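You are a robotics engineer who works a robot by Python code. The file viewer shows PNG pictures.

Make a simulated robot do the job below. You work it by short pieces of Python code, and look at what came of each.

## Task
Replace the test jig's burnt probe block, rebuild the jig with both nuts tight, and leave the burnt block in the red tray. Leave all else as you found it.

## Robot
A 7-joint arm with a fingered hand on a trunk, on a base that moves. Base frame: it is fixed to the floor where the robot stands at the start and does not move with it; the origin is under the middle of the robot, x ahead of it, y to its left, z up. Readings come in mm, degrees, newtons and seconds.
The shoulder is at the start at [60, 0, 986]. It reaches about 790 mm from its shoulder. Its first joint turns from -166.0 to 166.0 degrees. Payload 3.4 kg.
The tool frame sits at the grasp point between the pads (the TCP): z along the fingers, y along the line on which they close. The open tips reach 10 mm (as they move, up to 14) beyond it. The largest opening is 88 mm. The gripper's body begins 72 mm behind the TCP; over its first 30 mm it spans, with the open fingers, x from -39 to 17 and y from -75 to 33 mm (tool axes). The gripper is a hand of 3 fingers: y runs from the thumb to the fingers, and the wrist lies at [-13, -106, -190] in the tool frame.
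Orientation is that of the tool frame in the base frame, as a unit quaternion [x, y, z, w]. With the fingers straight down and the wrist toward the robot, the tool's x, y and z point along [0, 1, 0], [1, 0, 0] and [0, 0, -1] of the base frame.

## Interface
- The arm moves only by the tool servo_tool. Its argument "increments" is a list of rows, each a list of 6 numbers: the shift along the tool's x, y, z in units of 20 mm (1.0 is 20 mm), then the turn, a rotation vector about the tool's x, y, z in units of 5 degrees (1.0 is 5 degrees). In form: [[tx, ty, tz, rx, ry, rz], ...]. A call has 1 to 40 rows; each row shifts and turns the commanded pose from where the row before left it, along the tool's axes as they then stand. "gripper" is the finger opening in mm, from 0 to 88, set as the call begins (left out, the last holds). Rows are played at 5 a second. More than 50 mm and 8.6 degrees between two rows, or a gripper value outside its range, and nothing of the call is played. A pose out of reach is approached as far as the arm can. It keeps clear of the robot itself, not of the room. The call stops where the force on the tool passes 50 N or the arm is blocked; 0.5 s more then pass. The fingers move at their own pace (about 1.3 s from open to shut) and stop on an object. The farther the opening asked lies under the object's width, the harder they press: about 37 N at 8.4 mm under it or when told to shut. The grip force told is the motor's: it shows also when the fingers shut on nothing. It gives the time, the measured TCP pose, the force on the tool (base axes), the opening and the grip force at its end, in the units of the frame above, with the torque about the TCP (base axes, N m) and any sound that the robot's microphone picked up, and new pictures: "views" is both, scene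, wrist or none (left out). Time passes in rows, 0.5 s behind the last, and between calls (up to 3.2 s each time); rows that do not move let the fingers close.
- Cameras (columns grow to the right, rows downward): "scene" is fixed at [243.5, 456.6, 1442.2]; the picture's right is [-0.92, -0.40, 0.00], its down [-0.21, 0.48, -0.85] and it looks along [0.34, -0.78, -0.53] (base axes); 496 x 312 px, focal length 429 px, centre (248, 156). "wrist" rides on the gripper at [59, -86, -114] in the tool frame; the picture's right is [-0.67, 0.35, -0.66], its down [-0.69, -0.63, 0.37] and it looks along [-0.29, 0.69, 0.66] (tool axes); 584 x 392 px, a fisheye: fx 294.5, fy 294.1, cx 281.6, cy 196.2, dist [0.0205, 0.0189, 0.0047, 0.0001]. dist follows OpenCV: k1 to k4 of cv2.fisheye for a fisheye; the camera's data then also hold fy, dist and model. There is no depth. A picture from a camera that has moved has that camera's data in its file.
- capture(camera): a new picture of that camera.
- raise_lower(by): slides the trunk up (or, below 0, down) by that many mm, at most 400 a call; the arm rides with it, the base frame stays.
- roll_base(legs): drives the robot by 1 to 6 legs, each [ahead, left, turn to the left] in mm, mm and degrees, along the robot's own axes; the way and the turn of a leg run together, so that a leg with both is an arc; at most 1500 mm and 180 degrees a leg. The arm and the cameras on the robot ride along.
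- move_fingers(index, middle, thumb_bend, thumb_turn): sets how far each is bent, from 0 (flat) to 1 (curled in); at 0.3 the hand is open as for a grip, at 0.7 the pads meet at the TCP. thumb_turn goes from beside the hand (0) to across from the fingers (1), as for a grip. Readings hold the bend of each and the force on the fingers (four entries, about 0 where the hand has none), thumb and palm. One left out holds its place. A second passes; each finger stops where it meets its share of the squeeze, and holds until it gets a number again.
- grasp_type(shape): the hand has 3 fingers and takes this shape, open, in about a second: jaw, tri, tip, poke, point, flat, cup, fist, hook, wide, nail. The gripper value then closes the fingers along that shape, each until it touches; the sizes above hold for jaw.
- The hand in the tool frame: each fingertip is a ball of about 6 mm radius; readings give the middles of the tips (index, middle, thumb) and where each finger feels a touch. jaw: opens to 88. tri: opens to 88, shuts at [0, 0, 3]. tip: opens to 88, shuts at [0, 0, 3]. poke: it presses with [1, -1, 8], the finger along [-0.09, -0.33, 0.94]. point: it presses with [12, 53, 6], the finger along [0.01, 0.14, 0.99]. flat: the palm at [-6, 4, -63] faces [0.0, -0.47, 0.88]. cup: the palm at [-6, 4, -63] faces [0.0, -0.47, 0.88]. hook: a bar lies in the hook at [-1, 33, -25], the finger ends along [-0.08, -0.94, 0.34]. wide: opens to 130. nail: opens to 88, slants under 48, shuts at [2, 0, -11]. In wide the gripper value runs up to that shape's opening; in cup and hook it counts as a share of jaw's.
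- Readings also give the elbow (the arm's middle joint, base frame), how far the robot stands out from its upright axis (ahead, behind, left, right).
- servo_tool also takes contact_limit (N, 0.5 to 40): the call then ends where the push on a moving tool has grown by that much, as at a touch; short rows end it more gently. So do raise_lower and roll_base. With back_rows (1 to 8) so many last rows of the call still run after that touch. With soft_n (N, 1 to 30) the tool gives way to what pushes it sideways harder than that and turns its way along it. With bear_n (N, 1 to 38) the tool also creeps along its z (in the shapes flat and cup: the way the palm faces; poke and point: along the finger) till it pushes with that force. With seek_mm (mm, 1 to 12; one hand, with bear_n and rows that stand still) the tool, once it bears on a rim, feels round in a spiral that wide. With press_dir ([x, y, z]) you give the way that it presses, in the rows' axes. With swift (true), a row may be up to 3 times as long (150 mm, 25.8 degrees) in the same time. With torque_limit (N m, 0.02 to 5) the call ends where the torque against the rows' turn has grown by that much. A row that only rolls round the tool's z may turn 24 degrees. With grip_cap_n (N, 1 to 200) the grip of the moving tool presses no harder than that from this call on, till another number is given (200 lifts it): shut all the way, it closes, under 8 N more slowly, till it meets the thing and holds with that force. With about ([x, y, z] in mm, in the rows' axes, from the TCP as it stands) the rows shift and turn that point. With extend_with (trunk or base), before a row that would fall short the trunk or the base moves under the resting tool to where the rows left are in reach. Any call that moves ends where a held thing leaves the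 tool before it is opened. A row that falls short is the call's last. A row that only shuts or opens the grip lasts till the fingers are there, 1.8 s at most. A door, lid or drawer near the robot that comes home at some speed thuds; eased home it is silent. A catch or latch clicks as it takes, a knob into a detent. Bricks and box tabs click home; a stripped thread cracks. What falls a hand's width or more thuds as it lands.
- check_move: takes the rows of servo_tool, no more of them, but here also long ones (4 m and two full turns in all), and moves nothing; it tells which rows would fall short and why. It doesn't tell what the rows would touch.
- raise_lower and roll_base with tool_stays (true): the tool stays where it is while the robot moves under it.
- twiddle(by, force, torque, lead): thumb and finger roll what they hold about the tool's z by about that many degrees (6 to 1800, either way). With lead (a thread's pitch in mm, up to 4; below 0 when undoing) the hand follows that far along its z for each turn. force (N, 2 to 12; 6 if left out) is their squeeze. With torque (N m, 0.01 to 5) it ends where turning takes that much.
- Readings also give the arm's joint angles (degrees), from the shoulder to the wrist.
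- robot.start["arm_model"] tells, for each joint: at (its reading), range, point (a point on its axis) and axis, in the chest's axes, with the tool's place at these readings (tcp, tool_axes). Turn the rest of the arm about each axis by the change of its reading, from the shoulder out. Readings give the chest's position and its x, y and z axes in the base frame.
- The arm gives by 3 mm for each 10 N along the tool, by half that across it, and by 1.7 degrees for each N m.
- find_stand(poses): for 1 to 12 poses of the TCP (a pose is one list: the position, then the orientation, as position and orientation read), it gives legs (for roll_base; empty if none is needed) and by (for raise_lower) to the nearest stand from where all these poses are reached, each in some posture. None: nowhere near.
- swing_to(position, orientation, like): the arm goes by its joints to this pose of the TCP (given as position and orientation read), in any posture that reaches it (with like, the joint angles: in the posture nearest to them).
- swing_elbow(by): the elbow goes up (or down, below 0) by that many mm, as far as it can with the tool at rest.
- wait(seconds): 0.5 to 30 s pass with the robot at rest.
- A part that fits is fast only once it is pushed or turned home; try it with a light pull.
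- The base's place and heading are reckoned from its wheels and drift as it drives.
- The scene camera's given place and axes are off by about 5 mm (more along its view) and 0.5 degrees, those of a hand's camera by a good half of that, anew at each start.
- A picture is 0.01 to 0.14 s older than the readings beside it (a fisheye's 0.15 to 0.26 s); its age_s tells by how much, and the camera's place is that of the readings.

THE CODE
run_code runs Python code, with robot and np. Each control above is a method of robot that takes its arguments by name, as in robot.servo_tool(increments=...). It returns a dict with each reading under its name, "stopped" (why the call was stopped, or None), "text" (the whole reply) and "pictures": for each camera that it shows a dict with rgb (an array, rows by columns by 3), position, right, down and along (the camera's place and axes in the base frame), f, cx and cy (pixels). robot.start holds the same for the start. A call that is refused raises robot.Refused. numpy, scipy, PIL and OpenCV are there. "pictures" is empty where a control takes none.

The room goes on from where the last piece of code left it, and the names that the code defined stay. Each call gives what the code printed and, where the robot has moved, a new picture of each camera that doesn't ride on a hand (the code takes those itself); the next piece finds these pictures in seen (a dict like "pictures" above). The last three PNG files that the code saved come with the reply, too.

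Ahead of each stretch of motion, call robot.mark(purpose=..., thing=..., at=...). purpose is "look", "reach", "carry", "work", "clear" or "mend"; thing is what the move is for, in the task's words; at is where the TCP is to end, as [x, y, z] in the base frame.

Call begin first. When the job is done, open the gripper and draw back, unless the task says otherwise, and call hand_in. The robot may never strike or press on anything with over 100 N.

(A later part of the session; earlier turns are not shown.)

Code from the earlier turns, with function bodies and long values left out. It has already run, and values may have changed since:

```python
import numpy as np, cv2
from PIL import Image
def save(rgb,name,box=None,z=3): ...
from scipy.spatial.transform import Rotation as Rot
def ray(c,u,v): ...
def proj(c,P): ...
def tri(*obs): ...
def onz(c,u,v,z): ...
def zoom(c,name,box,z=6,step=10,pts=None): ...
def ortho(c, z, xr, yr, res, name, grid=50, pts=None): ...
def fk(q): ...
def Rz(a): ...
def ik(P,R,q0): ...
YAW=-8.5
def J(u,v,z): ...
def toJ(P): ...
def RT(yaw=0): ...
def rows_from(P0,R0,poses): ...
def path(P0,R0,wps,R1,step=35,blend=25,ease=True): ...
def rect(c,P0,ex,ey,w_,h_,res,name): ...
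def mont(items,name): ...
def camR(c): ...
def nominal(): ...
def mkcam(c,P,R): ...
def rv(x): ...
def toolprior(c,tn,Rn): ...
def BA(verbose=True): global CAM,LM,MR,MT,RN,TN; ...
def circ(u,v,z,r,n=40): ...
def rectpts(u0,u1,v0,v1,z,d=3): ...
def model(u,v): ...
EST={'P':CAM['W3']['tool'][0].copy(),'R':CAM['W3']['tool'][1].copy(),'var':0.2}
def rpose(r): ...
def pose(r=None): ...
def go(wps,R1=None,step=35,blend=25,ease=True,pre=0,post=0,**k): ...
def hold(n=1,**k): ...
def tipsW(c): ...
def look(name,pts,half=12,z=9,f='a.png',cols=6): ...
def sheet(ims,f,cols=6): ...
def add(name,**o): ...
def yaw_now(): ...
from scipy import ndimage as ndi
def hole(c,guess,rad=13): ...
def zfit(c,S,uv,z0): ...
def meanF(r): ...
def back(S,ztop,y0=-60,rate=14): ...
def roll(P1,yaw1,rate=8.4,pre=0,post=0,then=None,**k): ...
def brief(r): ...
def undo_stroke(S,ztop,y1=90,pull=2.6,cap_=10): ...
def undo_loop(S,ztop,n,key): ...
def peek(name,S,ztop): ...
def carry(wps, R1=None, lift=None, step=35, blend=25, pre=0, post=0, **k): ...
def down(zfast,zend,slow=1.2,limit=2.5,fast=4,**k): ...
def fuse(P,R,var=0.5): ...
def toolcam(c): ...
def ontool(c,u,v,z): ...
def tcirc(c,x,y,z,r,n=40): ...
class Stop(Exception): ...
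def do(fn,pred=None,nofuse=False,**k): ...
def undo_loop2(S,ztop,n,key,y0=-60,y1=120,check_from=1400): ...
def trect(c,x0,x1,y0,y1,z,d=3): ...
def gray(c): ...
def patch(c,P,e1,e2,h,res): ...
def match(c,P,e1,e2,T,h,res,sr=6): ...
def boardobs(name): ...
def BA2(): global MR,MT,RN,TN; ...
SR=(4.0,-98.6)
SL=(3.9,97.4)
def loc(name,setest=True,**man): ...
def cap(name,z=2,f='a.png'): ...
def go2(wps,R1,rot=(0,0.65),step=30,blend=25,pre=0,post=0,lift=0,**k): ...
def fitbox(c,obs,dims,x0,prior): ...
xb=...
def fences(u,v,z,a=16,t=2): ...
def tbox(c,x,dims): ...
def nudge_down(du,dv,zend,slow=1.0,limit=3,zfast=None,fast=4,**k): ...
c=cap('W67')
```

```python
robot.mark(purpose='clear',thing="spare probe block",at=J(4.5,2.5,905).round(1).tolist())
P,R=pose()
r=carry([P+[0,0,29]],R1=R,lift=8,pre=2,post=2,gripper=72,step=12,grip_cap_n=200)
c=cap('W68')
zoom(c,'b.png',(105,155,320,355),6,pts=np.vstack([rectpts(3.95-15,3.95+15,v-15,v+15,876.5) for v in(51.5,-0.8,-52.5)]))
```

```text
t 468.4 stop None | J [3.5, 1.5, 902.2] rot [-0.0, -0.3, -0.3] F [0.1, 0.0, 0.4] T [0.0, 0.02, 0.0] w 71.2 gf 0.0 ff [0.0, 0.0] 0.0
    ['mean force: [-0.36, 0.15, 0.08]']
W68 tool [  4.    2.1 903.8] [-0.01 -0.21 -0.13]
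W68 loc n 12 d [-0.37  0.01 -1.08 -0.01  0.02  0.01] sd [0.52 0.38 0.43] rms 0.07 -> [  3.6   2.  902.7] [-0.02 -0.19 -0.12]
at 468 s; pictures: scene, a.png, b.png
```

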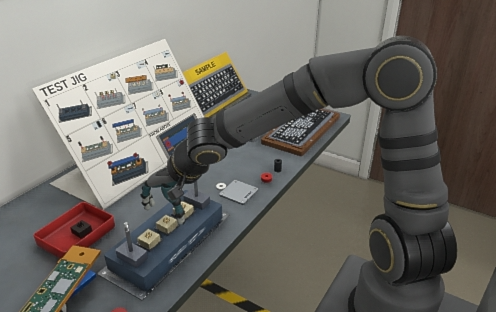

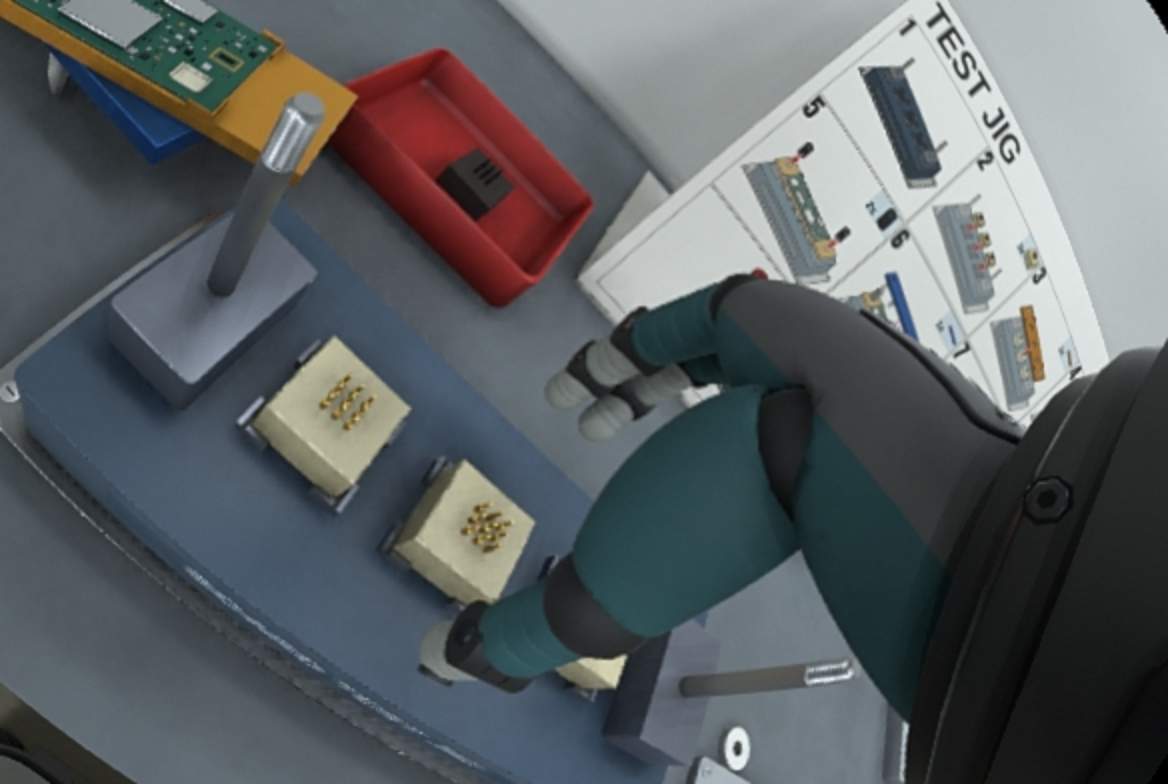

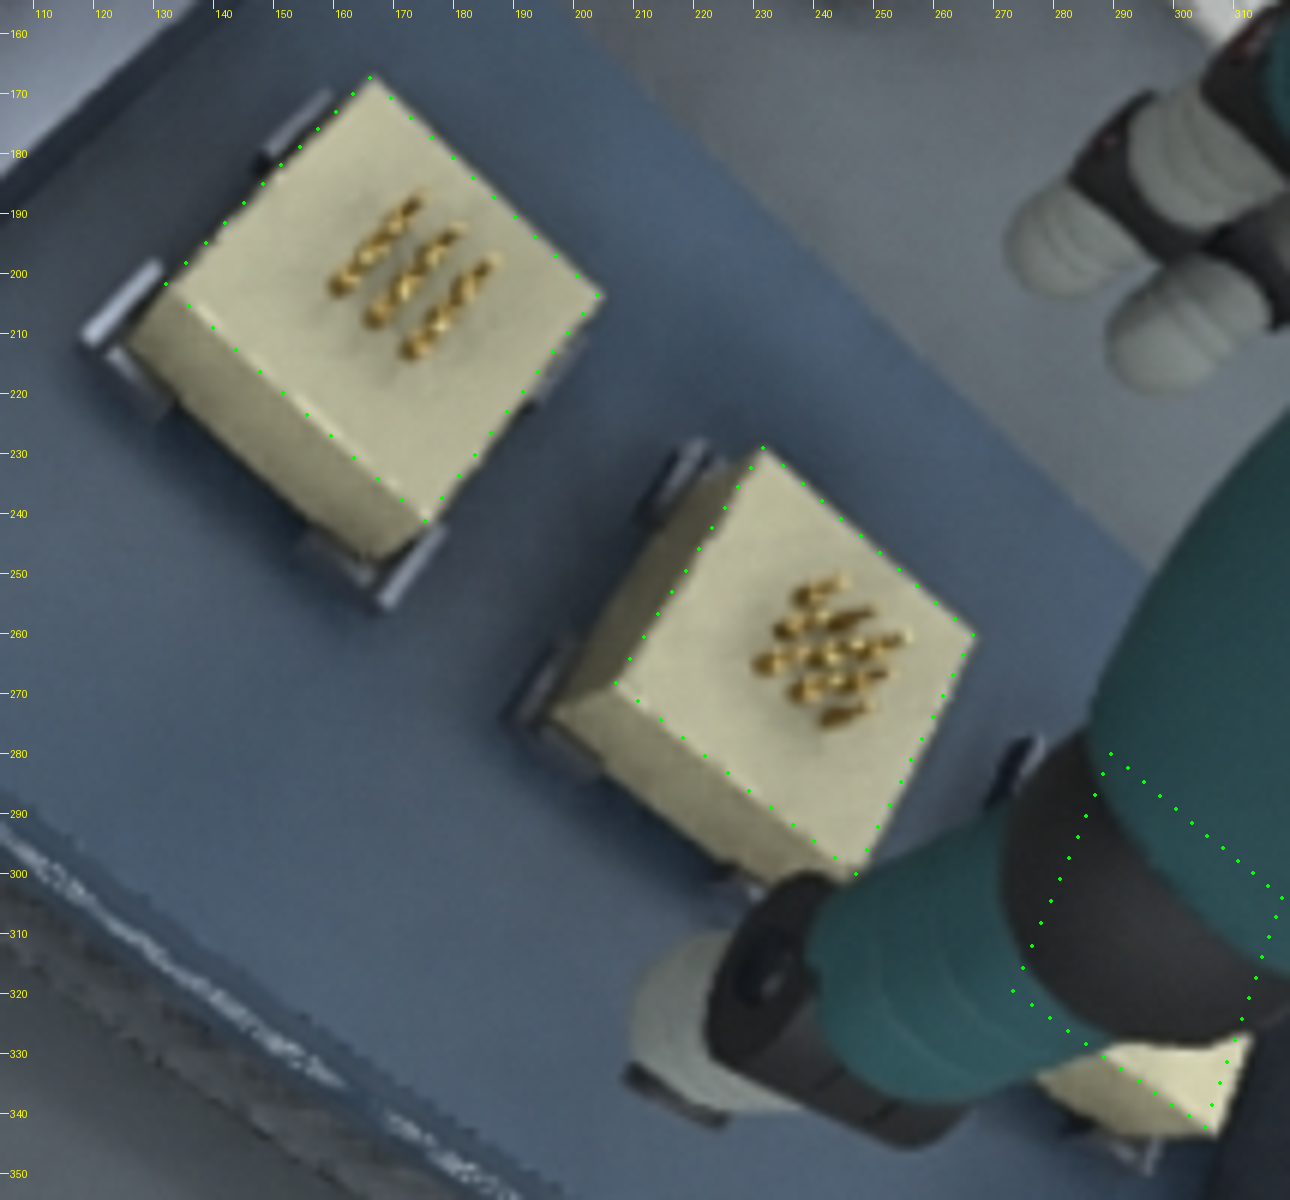

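```python
robot.mark(purpose='reach',thing="test jig's orange plate with circuit board",at=J(56.3,236.2,862.3).round(1).tolist())
r=go2([J(4,10,978),J(52,222,978),J(56.3,236.2,930),J(56.3,236.2,876)],RT(20),rot=(0.25,0.8),step=36,post=3)
c=cap('W69')
def holes(c,guess,rad=(16,13)):
    out=[]
    for g,rr in zip(guess,rad):
        im=c['rgb'].astype(float); u0,v0=int(round(g[0])),int(round(g[1]))
        a=cv2.resize(im[v0-rr:v0+rr+1,u0-rr:u0+rr+1],None,fx=4,fy=4,interpolation=cv2.INTER_CUBIC)
        yy,xx=np.mgrid[:a.shape[0],:a.shape[1]]; q=np.hypot(xx-a.shape[1]/2+.5,yy-a.shape[0]/2+.5)/4
        ref=np.median(a[(q>rr-2.5)&(q<rr)],axis=0); d=np.linalg.norm(a-ref,axis=2); th=0.45*np.percentile(d[q<4],40)
        m=ndi.binary_fill_holes((d>th)&(q<rr)); lab,n=ndi.label(m); k=1+np.argmax(ndi.sum(m,lab,range(1,n+1))); y,x=ndi.center_of_mass(lab==k)
        out.append(np.array([u0-rr+(x+.5)/4-.5,v0-rr+(y+.5)/4-.5])); print('  hole',out[-1].round(2),'area',(lab==k).sum()/16)
    return out
def holepose(c,hs,L=196.0):
    # both holes assumed at one height in the tool frame; that height from their known spacing
    zs=np.arange(-12,40,0.05); tc=toolcam(c)
    rays=[ray(tc,*h) for h in hs]; Ps=[np.array([o+d*(z-o[2])/d[2] for z in zs]) for o,d in rays]
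    i=np.abs(np.linalg.norm(Ps[0]-Ps[1],axis=1)-L).argmin(); A,B=Ps[0][i],Ps[1][i]
    print('  tool: L',A.round(2),'R',B.round(2),'mid',((A+B)/2).round(2),'yaw',round(np.degrees(np.arctan2(A[1]-B[1],A[0]-B[0])),2)); return A,B
for k,g in (('W54',((118,113.5),(369.5,341))),('W55',((119,110),(366.5,341))),('W56',((118,111.5),(368,341.5))),('W57',((118.3,110),(368.5,342)))):
    print(k); A,B=holepose(CAM[k],holes(CAM[k],g))
hw=[CAM['W57']['tool'][0]+CAM['W57']['tool'][1]@x for x in (A,B)]
print('W69'); A,B=holepose(c,holes(c,proj(c,hw)))
```

```text
t 471.7 stop None | J [56.7, 236.3, 874.7] rot [0.2, 0.3, 19.7] F [0.9, -0.7, -0.3] T [-0.01, 0.02, -0.01] w 71.2 gf 0.1 ff [0.1, 0.0] 0.0
    ['mean force: [0.35, -0.3, -0.09]']
W69 tool [ 57.  236.3 875. ] [ 0.05  0.06 19.93]
W54
  hole [117.62 113.43] area 238.1875
  hole [369.57 340.96] area 82.125
  tool: L [96.78 -2.24 -1.5 ] R [-99.24  -0.97  -1.5 ] mid [-1.23 -1.61 -1.5 ] yaw -0.37
W55
  hole [118.62 110.22] area 251.3125
  hole [366.33 341.36] area 81.4375
  tool: L [98.36  0.4  -0.15] R [-97.61  -1.91  -0.15] mid [ 0.37 -0.76 -0.15] yaw 0.67
W56
  hole [117.79 111.6 ] area 245.6875
  hole [367.89 341.43] area 82.8125
  tool: L [97.7  -1.06 -0.95] R [-98.26  -1.73  -0.95] mid [-0.28 -1.4  -0.95] yaw 0.2
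W57
  hole [118.12 109.96] area 245.375
  hole [368.3  341.82] area 84.6875
  tool: L [98.05 -0.76 -1.6 ] R [-97.92  -2.24  -1.6 ] mid [ 0.07 -1.5  -1.6 ] yaw 0.43
W69
  hole [110.56 130.01] area 226.375
  hole [352.2  345.37] area 87.6875
  tool: L [96.71 -2.46 12.2 ] R [-99.31  -3.27  12.2 ] mid [-1.3  -2.87 12.2 ] yaw 0.24
at 472 s; pictures: scene, a.png
```

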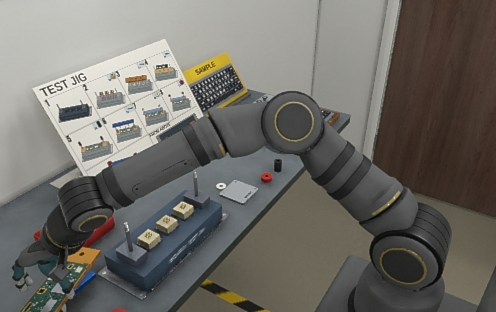

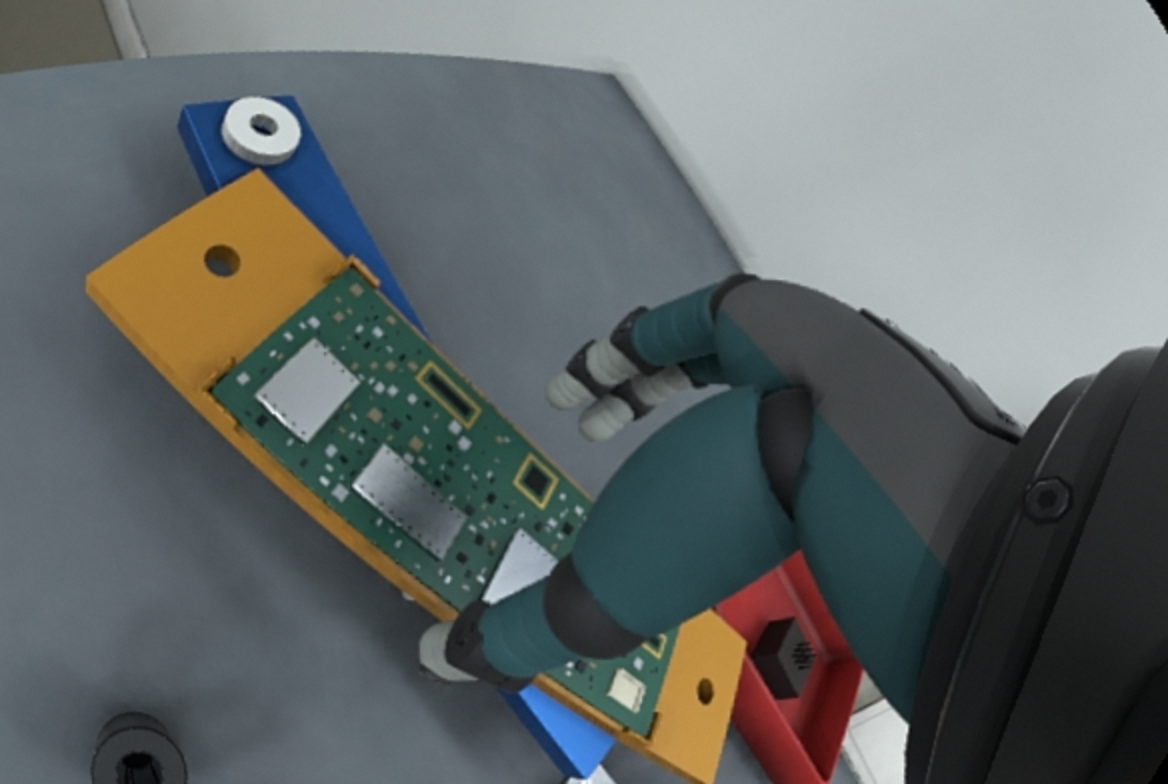

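```python
import inspect
print(pose())
```

```text
(array([747.24515458, 141.73883067, 875.00248061]), array([[-0.19824668,  0.98015136, -0.0012521 ],
       [ 0.98015179,  0.19824755,  0.00061715],
       [ 0.00085313, -0.0011049 , -0.99999903]]))
at 472 s; pictures: none, as the robot has not moved
```

```python
def big(c,f,z=2):
    im=Image.fromarray(c['rgb']); im.resize((im.width*z,im.height*z),Image.BICUBIC).save(f)
big(CAM['W69'],'a.png'); big(CAM['W53'],'b.png'); big(CAM['W54'],'c.png')
print(toJ(pose()[0]))
```

```text
[ 57.  236.3 875. ]
at 472 s; pictures: a.png, b.png, c.png
```

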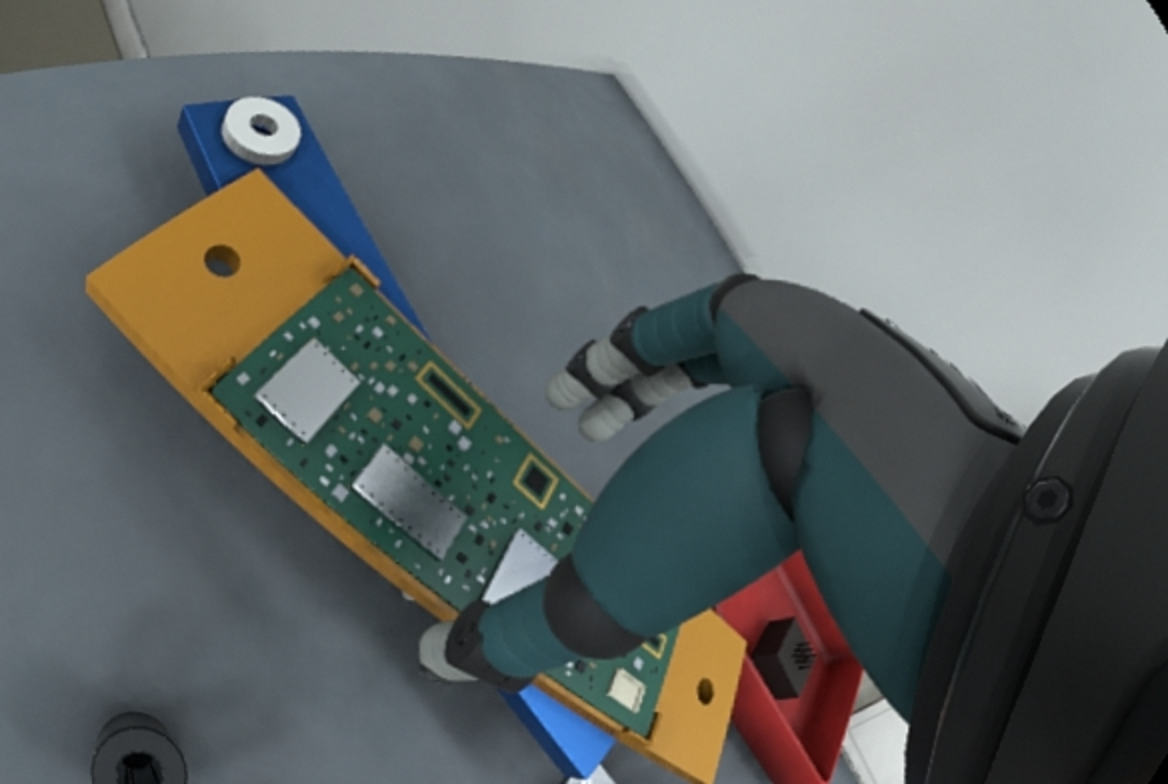

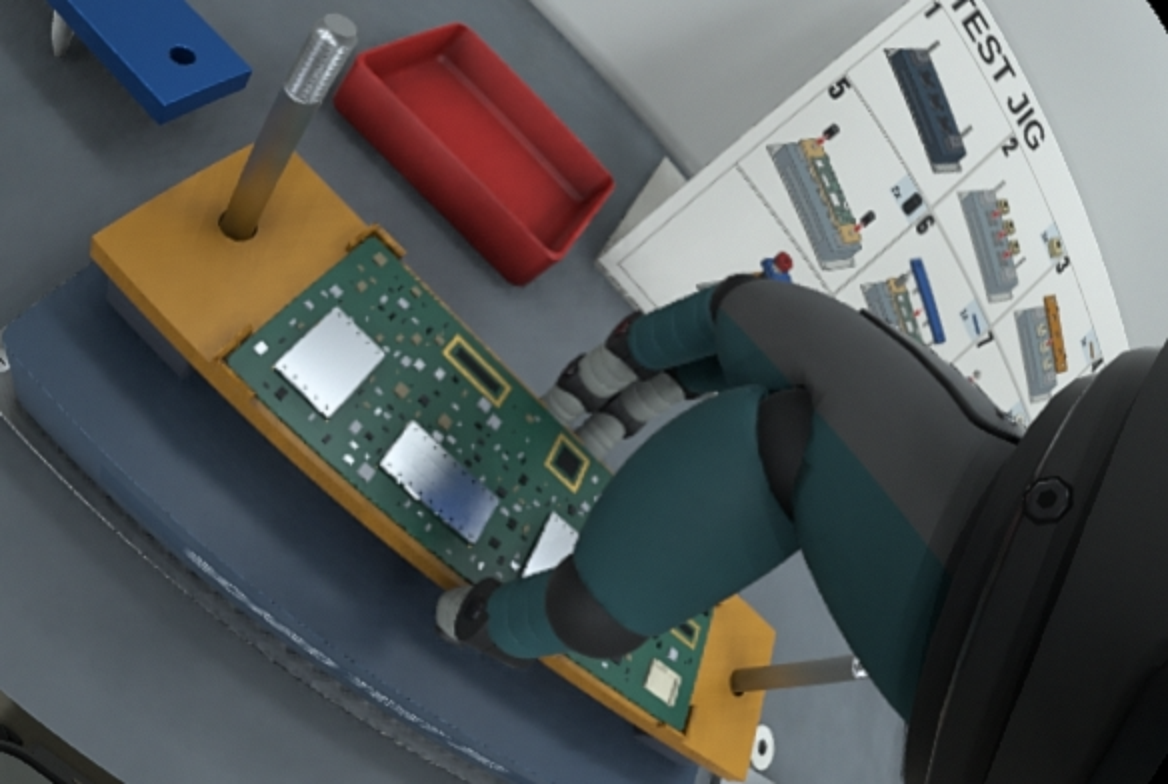

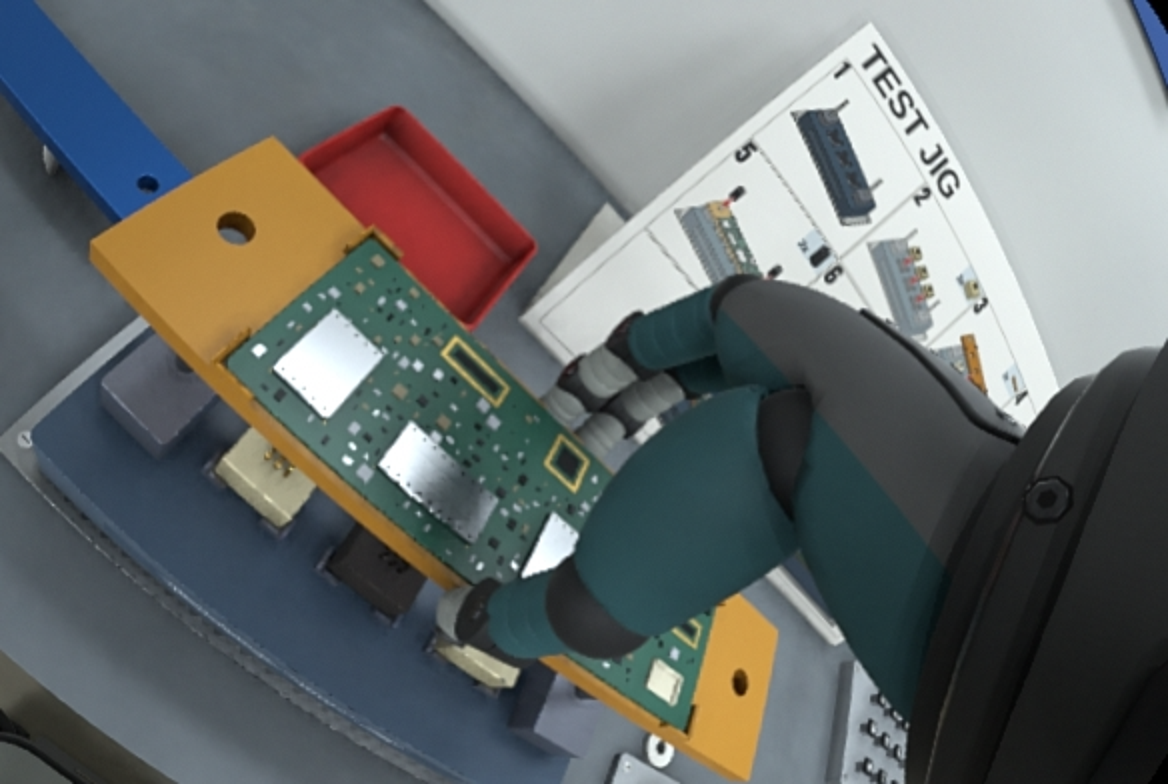

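```python
P0,R0=pose()
P1=P0+R0@np.array([-1.0,-1.5,12.9])
Pm=P0+R0@np.array([-1.0,-1.5,4.0])
r=go([Pm,P1],R1=R0,step=5,blend=2)
r=hold(6,gripper=42,grip_cap_n=18)
print(r['text'])
c=cap('W70')
```

```text
t 472.9 stop None | J [56.8, 234.2, 862.5] rot [0.2, 0.3, 19.8] F [-0.1, 0.0, 0.8] T [-0.02, -0.03, -0.04] w 71.2 gf 0.0 ff [0.0, 0.0] 0.0
t 474.9 stop None | J [56.8, 234.2, 862.4] rot [0.2, 0.3, 19.8] F [0.5, 0.2, 0.1] T [0.0, 0.03, 0.05] w 51.5 gf 17.7 ff [10.9, 6.2] 17.0
    ['mean force: [-0.1, -0.08, -0.04]', 'touch: [[5.3, 29.1, 3.4], [-10.7, 29.8, 2.6], [-0.1, -29.3, 3.4]]']
t: 474.9
position: [746.8, 139.7, 862.4]
orientation: [0.634, 0.773, -0.001, -0.003]
wrist_force: [0.5, 0.2, 0.1]
mean force: [-0.1, -0.08, -0.04]
wrist_torque: [0.0, 0.03, 0.05]
grip_width: 51.5
grasp_force: 17.7
shape: jaw
bend: [0.46, 0.46, 0.48, 1.0]
finger forces: [10.9, 6.2, 0.0, 0.0, 17.0, 0.1]
fingertips: [[5.5, 31.8, 2.9], [-9.8, 32.5, 3.0], [0.1, -33.3, 3.0]]
touch: [[5.3, 29.1, 3.4], [-10.7, 29.8, 2.6], [-0.1, -29.3, 3.4]]
joint angles: [-2.5, 46.6, 46.0, 80.5, -64.9, 39.3, 51.9]
elbow: [421.1, -88.9, 1150.4]
joints allow a turn about the tool's z of: [70.0, -80.0]
trunk travel left (down, up): [-459.0, 131.0]
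robot x, y, heading: [151.5, -80.7, -8.6]
stands out: [615.0, 276.0, 346.0, 266.0]
chest position: [153.2, -79.8, 985.7]
chest axes: [[0.9886, -0.1503, 0.0], [0.1503, 0.9886, -0.0009], [0.0001, 0.0009, 1.0]]
W70 tool [ 56.3 234.5 862.7] [ 0.11  0.16 19.87]
at 475 s; pictures: scene, a.png
```

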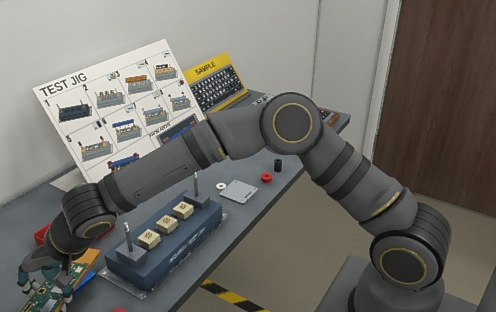

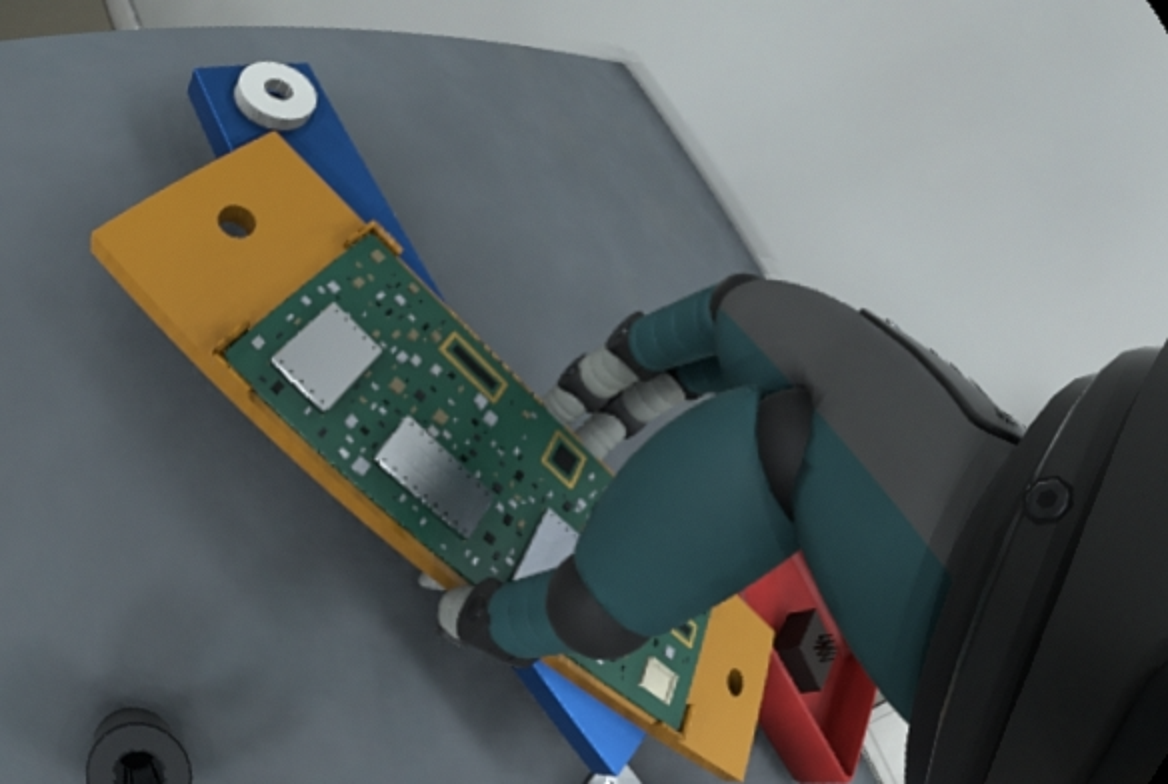

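```python
hs=holes(CAM['W70'],[(118,110.5),(367.5,341)]); A70,B70=holepose(CAM['W70'],hs)
hs=holes(CAM['W54'],[(117.6,113.4),(369.6,341)]); A54,B54=holepose(CAM['W54'],hs)
for n in ['W53','W54']:
    P,R=CAM[n]['tool']; print(n,toJ(P),np.degrees(Rot.from_matrix(R@RT().T).as_rotvec()).round(2), toJ(P+R@A54),toJ(P+R@B54))
```

```text
hole [117.83 110.41] area 240.125
  hole [367.14 340.87] area 85.1875
  tool: L [98.31 -0.36 -0.65] R [-97.7   -1.54  -0.65] mid [ 0.3  -0.95 -0.65] yaw 0.35
  hole [117.63 113.41] area 235.3125
  hole [369.57 340.96] area 82.125
  tool: L [96.79 -2.22 -1.5 ] R [-99.24  -0.97  -1.5 ] mid [-1.23 -1.6  -1.5 ] yaw -0.37
W53 [  4.1  -0.4 885. ] [-0.03  0.13  0.11] [  1.6  96.4 886.5] [  3.3 -99.6 886.6]
W54 [  4.4   0.1 954.8] [-0.06  0.1   0.12] [  1.9  96.9 956.2] [  3.6 -99.2 956.5]
at 475 s; pictures: none, as the robot has not moved
```

```python
tgt=J(3.8,-1.0,957)
robot.mark(purpose='carry',thing='orange board plate, back over the studs',at=[float(x) for x in J(3.8,-1.0,885.5)])
r=go2([J(52,222,975),J(3.8,-1.0,975),tgt],RT(-0.4),rot=(0.2,0.7),step=26,blend=18,lift=24,post=3)
c=cap('W71')
hs=holes(c,[(118,110.5),(367.5,341)]); A,B=holepose(c,hs)
```

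```text
t 479.4 stop None | J [3.4, 1.1, 957.9] rot [-0.2, 0.0, -0.3] F [-0.4, 0.4, -0.8] T [-0.01, 0.01, -0.02] w 51.0 gf 18.2 ff [10.9, 6.3] 17.2
    ['mean force: [0.36, 0.09, -1.46]', 'touch: [[4.7, 29.3, 3.7], [-9.1, 28.4, 3.2], [0.3, -29.1, 2.6]]']
W71 tool [  3.3   0.2 957.7] [-0.04 -0.01 -0.37]
W71 loc n 10 d [ 0.02 -0.04  0.16 -0.05 -0.    0.03] sd [0.52 0.4  0.43] rms 0.05 -> [  3.3   0.2 957.9] [-0.09 -0.01 -0.34]
  hole [116.48 110.66] area 235.0625
  hole [367.2  340.83] area 84.3125
  tool: L [98.49 -1.16 -0.85] R [-97.49  -1.64  -0.85] mid [ 0.5  -1.4  -0.85] yaw 0.14
at 479 s; pictures: scene, a.png
```

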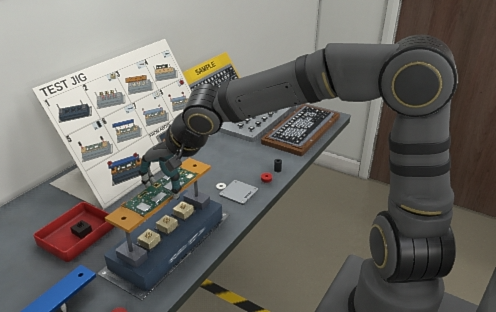

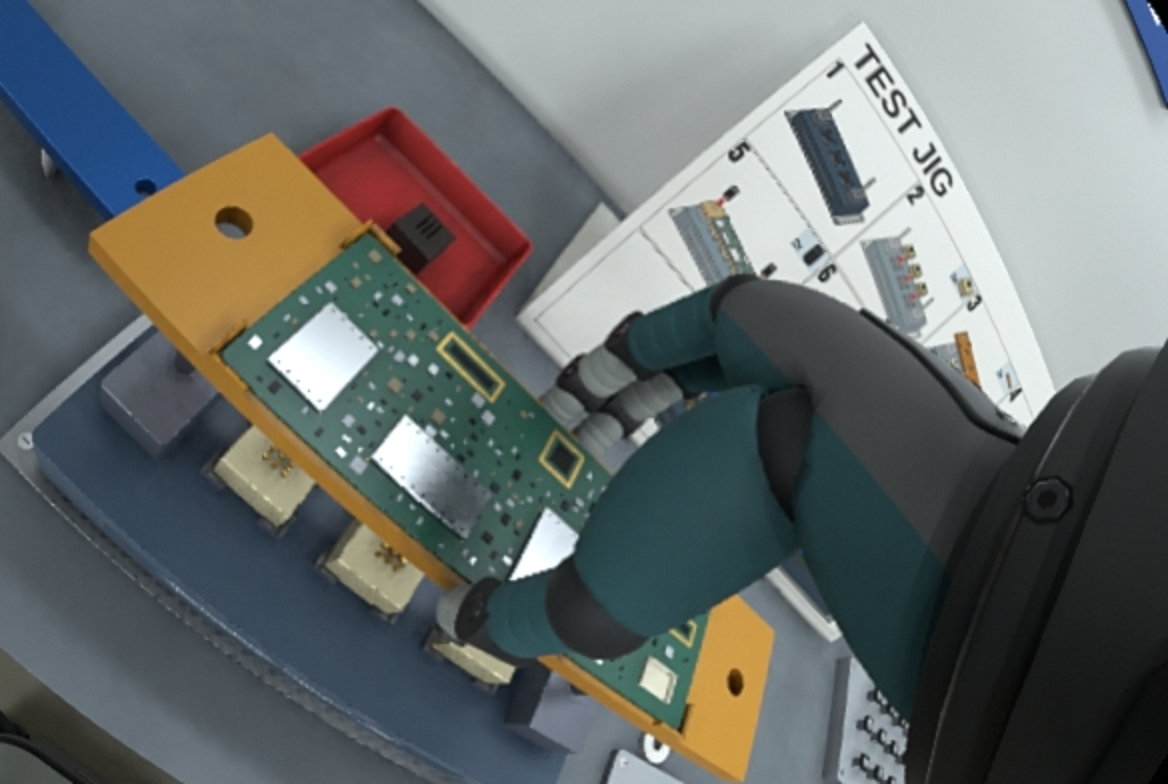

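```python
def crop(c,box,z,pts=None):
    zoom(c,'t.png',box,z,10,pts); return Image.open('t.png').copy()
def row(ims,f):
    W=sum(i.width for i in ims)+4*(len(ims)-1); H=max(i.height for i in ims); o=Image.new('RGB',(W,H)); x=0
    for i in ims: o.paste(i,(x,0)); x+=i.width+4
    o.save(f)
def cw(S,z,r,n=24): return [J(S[0]+r*np.cos(t),S[1]+r*np.sin(t),z) for t in np.linspace(0,2*np.pi,n,endpoint=False)]
zz={'W53':886.0,'W54':955.8,'W71':958.8}
row([crop(CAM[n],(100,95,140,135),10,cw(SL,zz[n],4)) for n in zz],'a.png')
row([crop(CAM[n],(350,321,390,361),10,cw(SR,zz[n],4)) for n in zz],'b.png')
P,R=CAM['W71']['tool']; print(toJ(P+R@A),toJ(P+R@B))
```

```text
[  2.7  98.7 958.6] [  1.1 -97.3 958.9]
at 479 s; pictures: a.png, t.png, b.png
```

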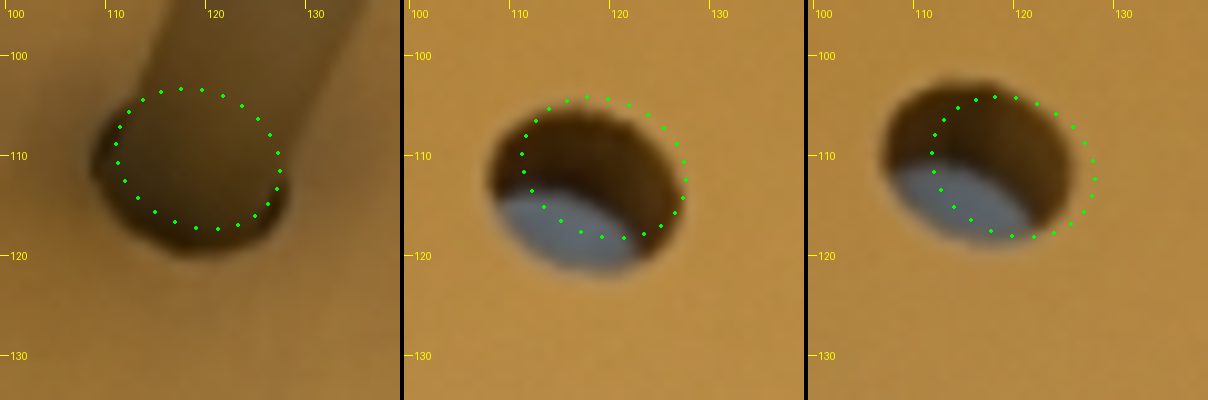

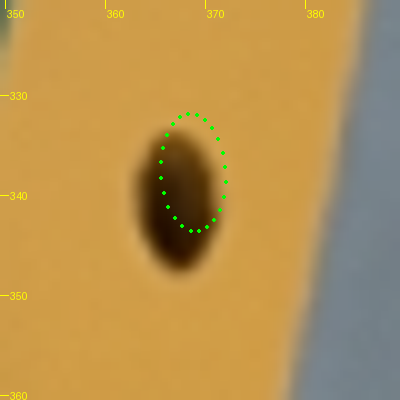

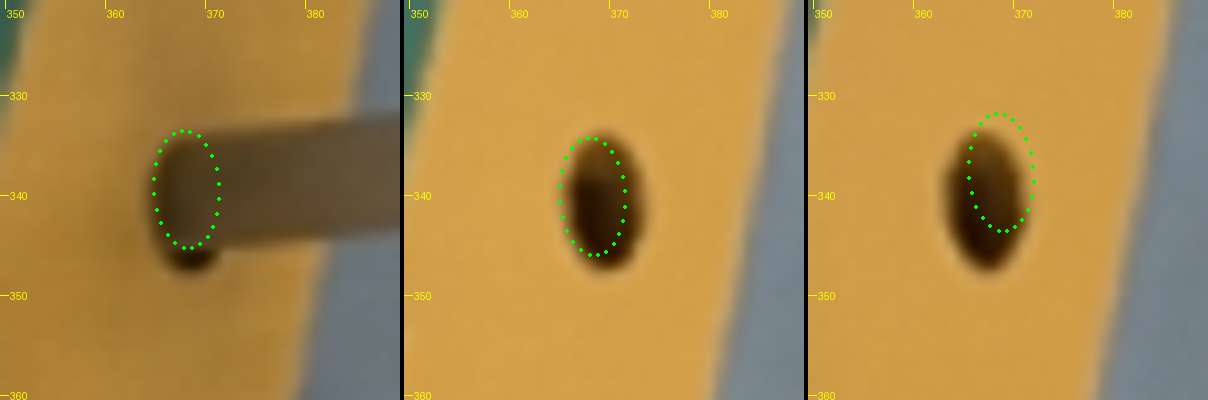

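```python
P0,R0=pose()
P1=P0+Rz(YAW)@np.array([1.6,-1.2,0]); P1[2]=951.8
r=go([P1],R1=Rz(0.5)@R0,step=4,post=3)
c=cap('W72')
hs=holes(c,[(116.5,110.7),(367.2,340.8)]); A,B=holepose(c,hs)
P,R=c['tool']; print(toJ(P+R@A),toJ(P+R@B))
zt=(P+R@(A+B)/2)[2]
row([crop(c,(100,95,140,135),10,cw(SL,zt,4)),crop(c,(350,321,390,361),10,cw(SR,zt,4))],'b.png')
```

```text
t 480.7 stop None | J [5.0, -2.1, 952.6] rot [-0.2, 0.0, 0.2] F [0.4, 0.2, -1.6] T [-0.01, -0.01, -0.02] w 51.0 gf 18.3 ff [10.9, 6.3] 17.3
    ['mean force: [-0.22, 0.17, -1.57]', 'touch: [[5.2, 29.3, 3.0], [-9.3, 29.3, 2.5], [-0.3, -29.4, 3.0]]']
W72 tool [  4.9  -1.6 951.7] [-0.11 -0.01  0.17]
W72 loc n 10 d [ 0.09 -0.19 -0.27 -0.    0.02  0.02] sd [0.51 0.4  0.43] rms 0.05 -> [  5.   -1.7 951.5] [-0.11  0.02  0.19]
  hole [116.83 109.97] area 244.9375
  hole [366.58 340.92] area 83.0
  tool: L [98.79 -0.56 -0.6 ] R [-97.17  -1.82  -0.6 ] mid [ 0.81 -1.19 -0.6 ] yaw 0.37
[  4.1  97.1 951.9] [  3.5 -98.9 952.2]
at 481 s; pictures: scene, a.png, t.png, b.png
```

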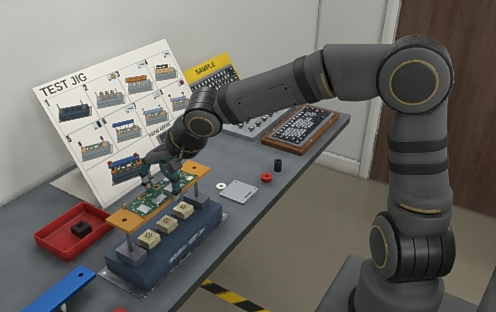

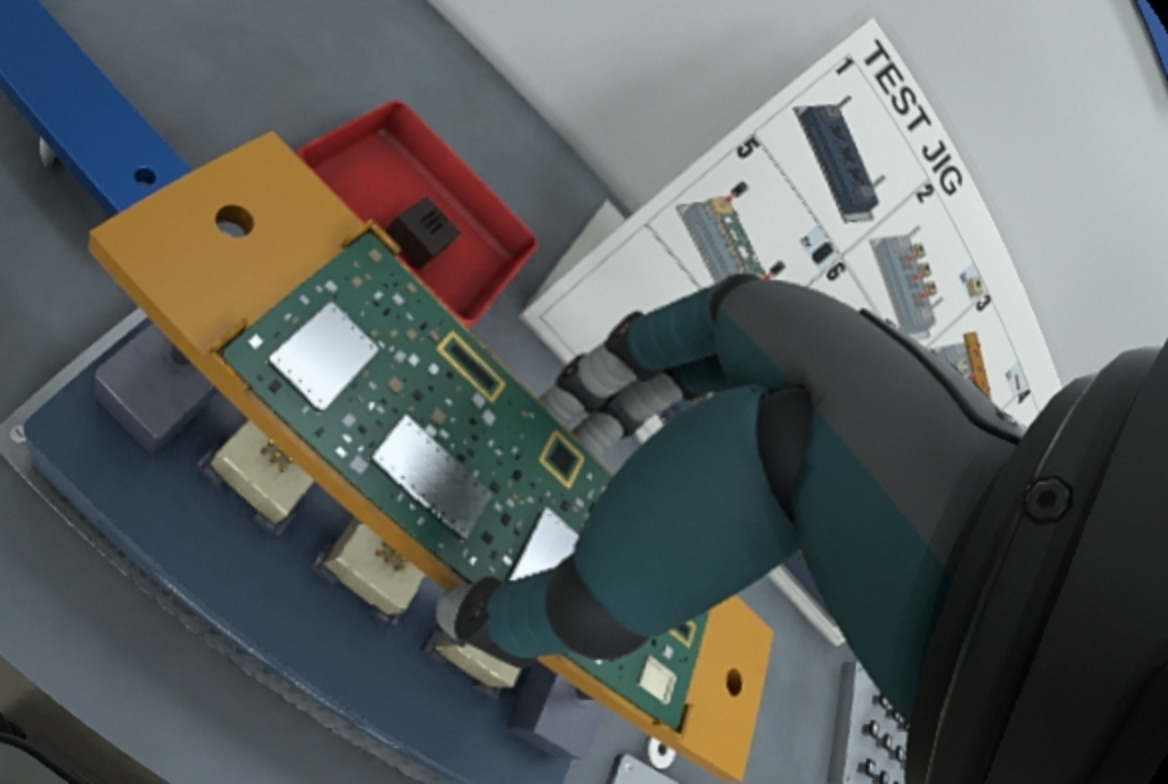

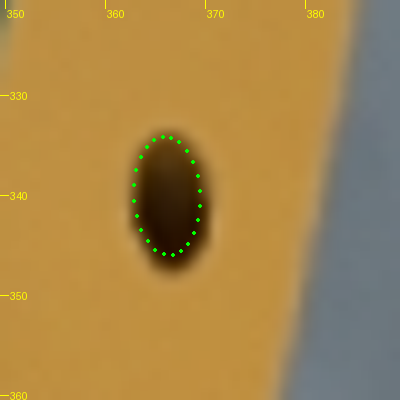

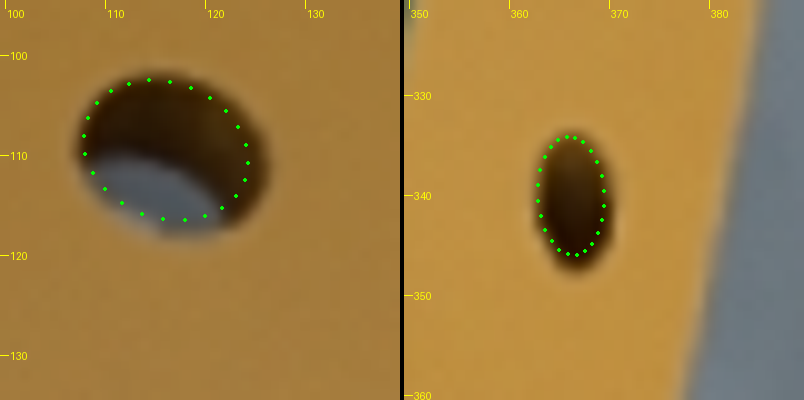

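```python
r=down(951,936,slow=1.3,limit=3)
c=cap('W73')
```

```text
t 483.8 stop None | J [5.7, -2.0, 937.2] rot [-0.2, 0.0, 0.2] F [-0.7, -0.2, -2.2] T [-0.02, 0.0, 0.0] w 50.8 gf 18.2 ff [11.2, 6.3] 17.9
    ['touch: [[4.9, 29.7, 2.7], [-10.0, 29.5, 3.5], [0.4, -28.9, 2.6]]']
W73 tool [  5.2  -2.1 936.6] [-0.12  0.01  0.2 ]
W73 loc n 10 d [ 0.25  0.24  0.97 -0.01 -0.06  0.03] sd [0.53 0.4  0.46] rms 0.04 -> [  5.4  -1.8 937.5] [-0.14 -0.05  0.23]
at 484 s; pictures: scene, a.png
```

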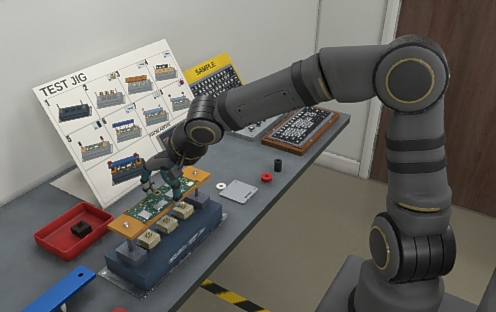

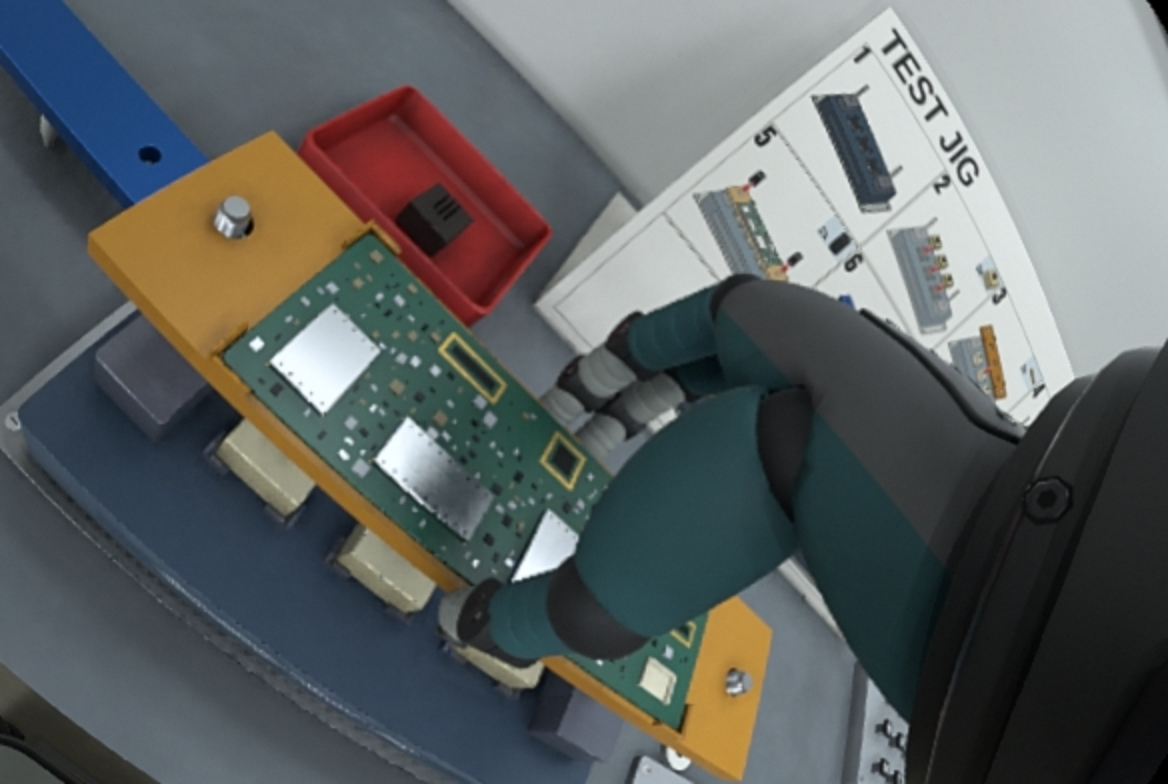

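```python
r=nudge_down(-0.5,0.3,884.0,slow=1.2,limit=4,zfast=891,fast=4.5)
r=hold(3)
c=cap('W74')
```

```text
t 485.5 stop stopped in row 6: the force on the tool changed by as much as was asked; the commanded pose now lies on the row's line, as far along as the tool got | J [4.0, -1.8, 924.4] rot [-0.2, 0.1, 0.2] F [-0.7, 0.3, -0.6] T [0.0, 0.0, -0.02] w 50.8 gf 18.1 ff [11.6, 6.6] 18.2
    ['touch: [[4.8, 29.1, 3.6], [-9.6, 28.0, 2.8], [0.5, -29.5, 3.5]]', "stopped in row 6: the force on the tool changed by as much as was asked; the commanded pose now lies on the row's line, as far along as the tool got"]
t 486.3 stop None | J [4.0, -1.8, 924.6] rot [-0.2, 0.1, 0.2] F [-0.9, 0.4, -2.4] T [-0.02, 0.0, -0.03] w 50.8 gf 17.9 ff [11.5, 6.4] 18.1
    ['mean force: [0.09, 0.04, -1.42]', 'touch: [[4.9, 29.1, 2.7], [-11.2, 27.8, 2.7], [-0.1, -30.0, 3.1]]']
W74 tool [  4.5  -1.7 924.3] [-0.16 -0.01  0.23]
W74 loc n 11 d [ 0.41  0.12  0.15  0.03 -0.01  0.04] sd [0.52 0.38 0.41] rms 0.05 -> [  4.9  -1.5 924.5] [-0.13 -0.03  0.27]
at 486 s; pictures: scene, a.png
```

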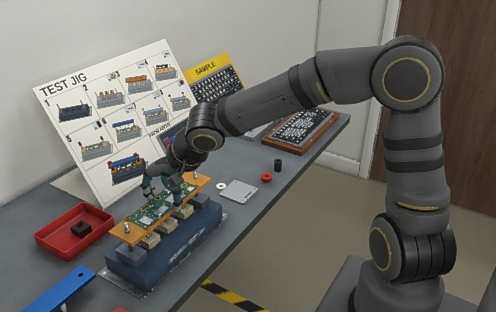

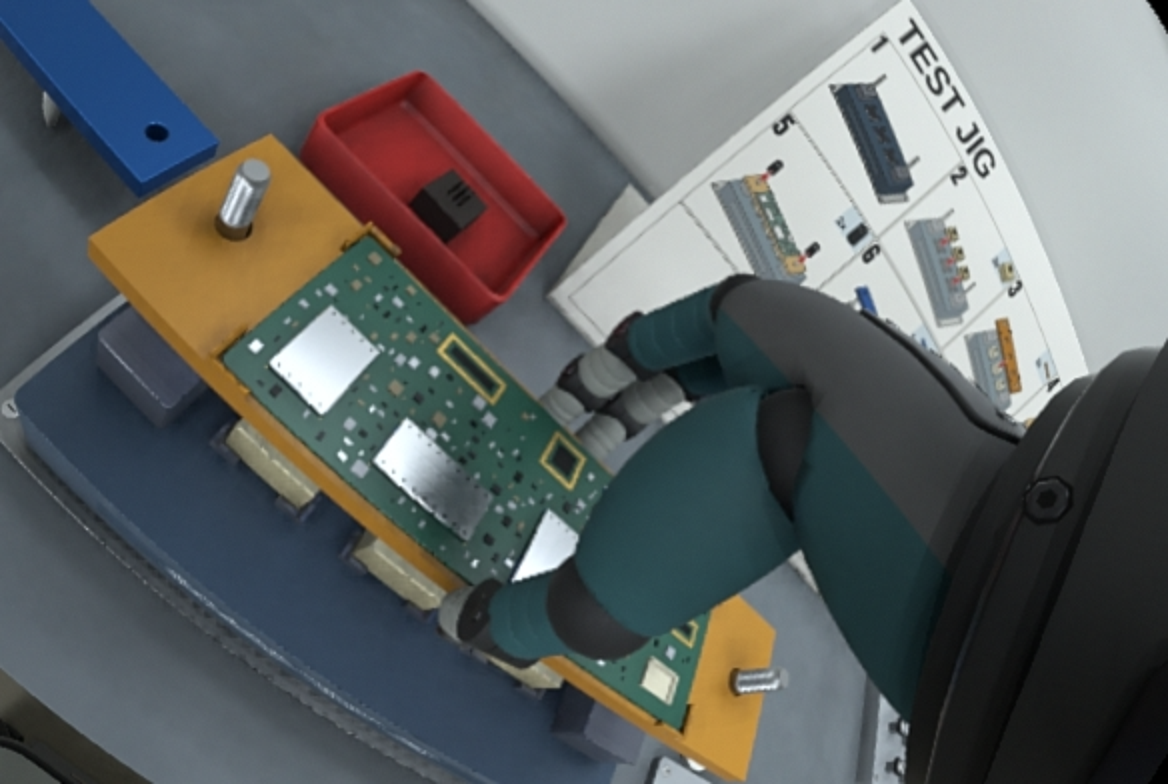

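```python
r=down(891,884.2,slow=1.2,limit=7,fast=3.5)
r=hold(3)
c=cap('W75')
```

```text
t 490.1 stop None | J [5.2, -1.0, 886.2] rot [-0.2, 0.1, 0.2] F [-0.2, -1.2, 0.0] T [0.0, 0.0, 0.03] w 50.8 gf 18.5 ff [11.8, 6.0] 17.5
    ['touch: [[5.6, 28.9, 3.4], [-8.5, 27.8, 3.5], [-0.4, -29.5, 3.7]]']
t 490.7 stop None | J [5.0, -0.8, 886.1] rot [-0.2, 0.1, 0.2] F [0.7, -0.9, 0.7] T [0.01, 0.04, 0.02] w 50.8 gf 18.2 ff [11.8, 6.0] 17.5
    ['mean force: [0.33, -0.54, 0.52]', 'touch: [[5.4, 28.9, 3.2], [-9.1, 28.4, 3.1], [0.0, -29.1, 3.3]]']
W75 tool [  4.9  -1.3 885.3] [-0.15  0.01  0.25]
W75 loc n 12 d [-0.04 -0.46  0.14  0.03 -0.03  0.  ] sd [0.52 0.37 0.39] rms 0.06 -> [  5.   -1.8 885.4] [-0.12 -0.01  0.25]
at 491 s; pictures: scene, a.png
```

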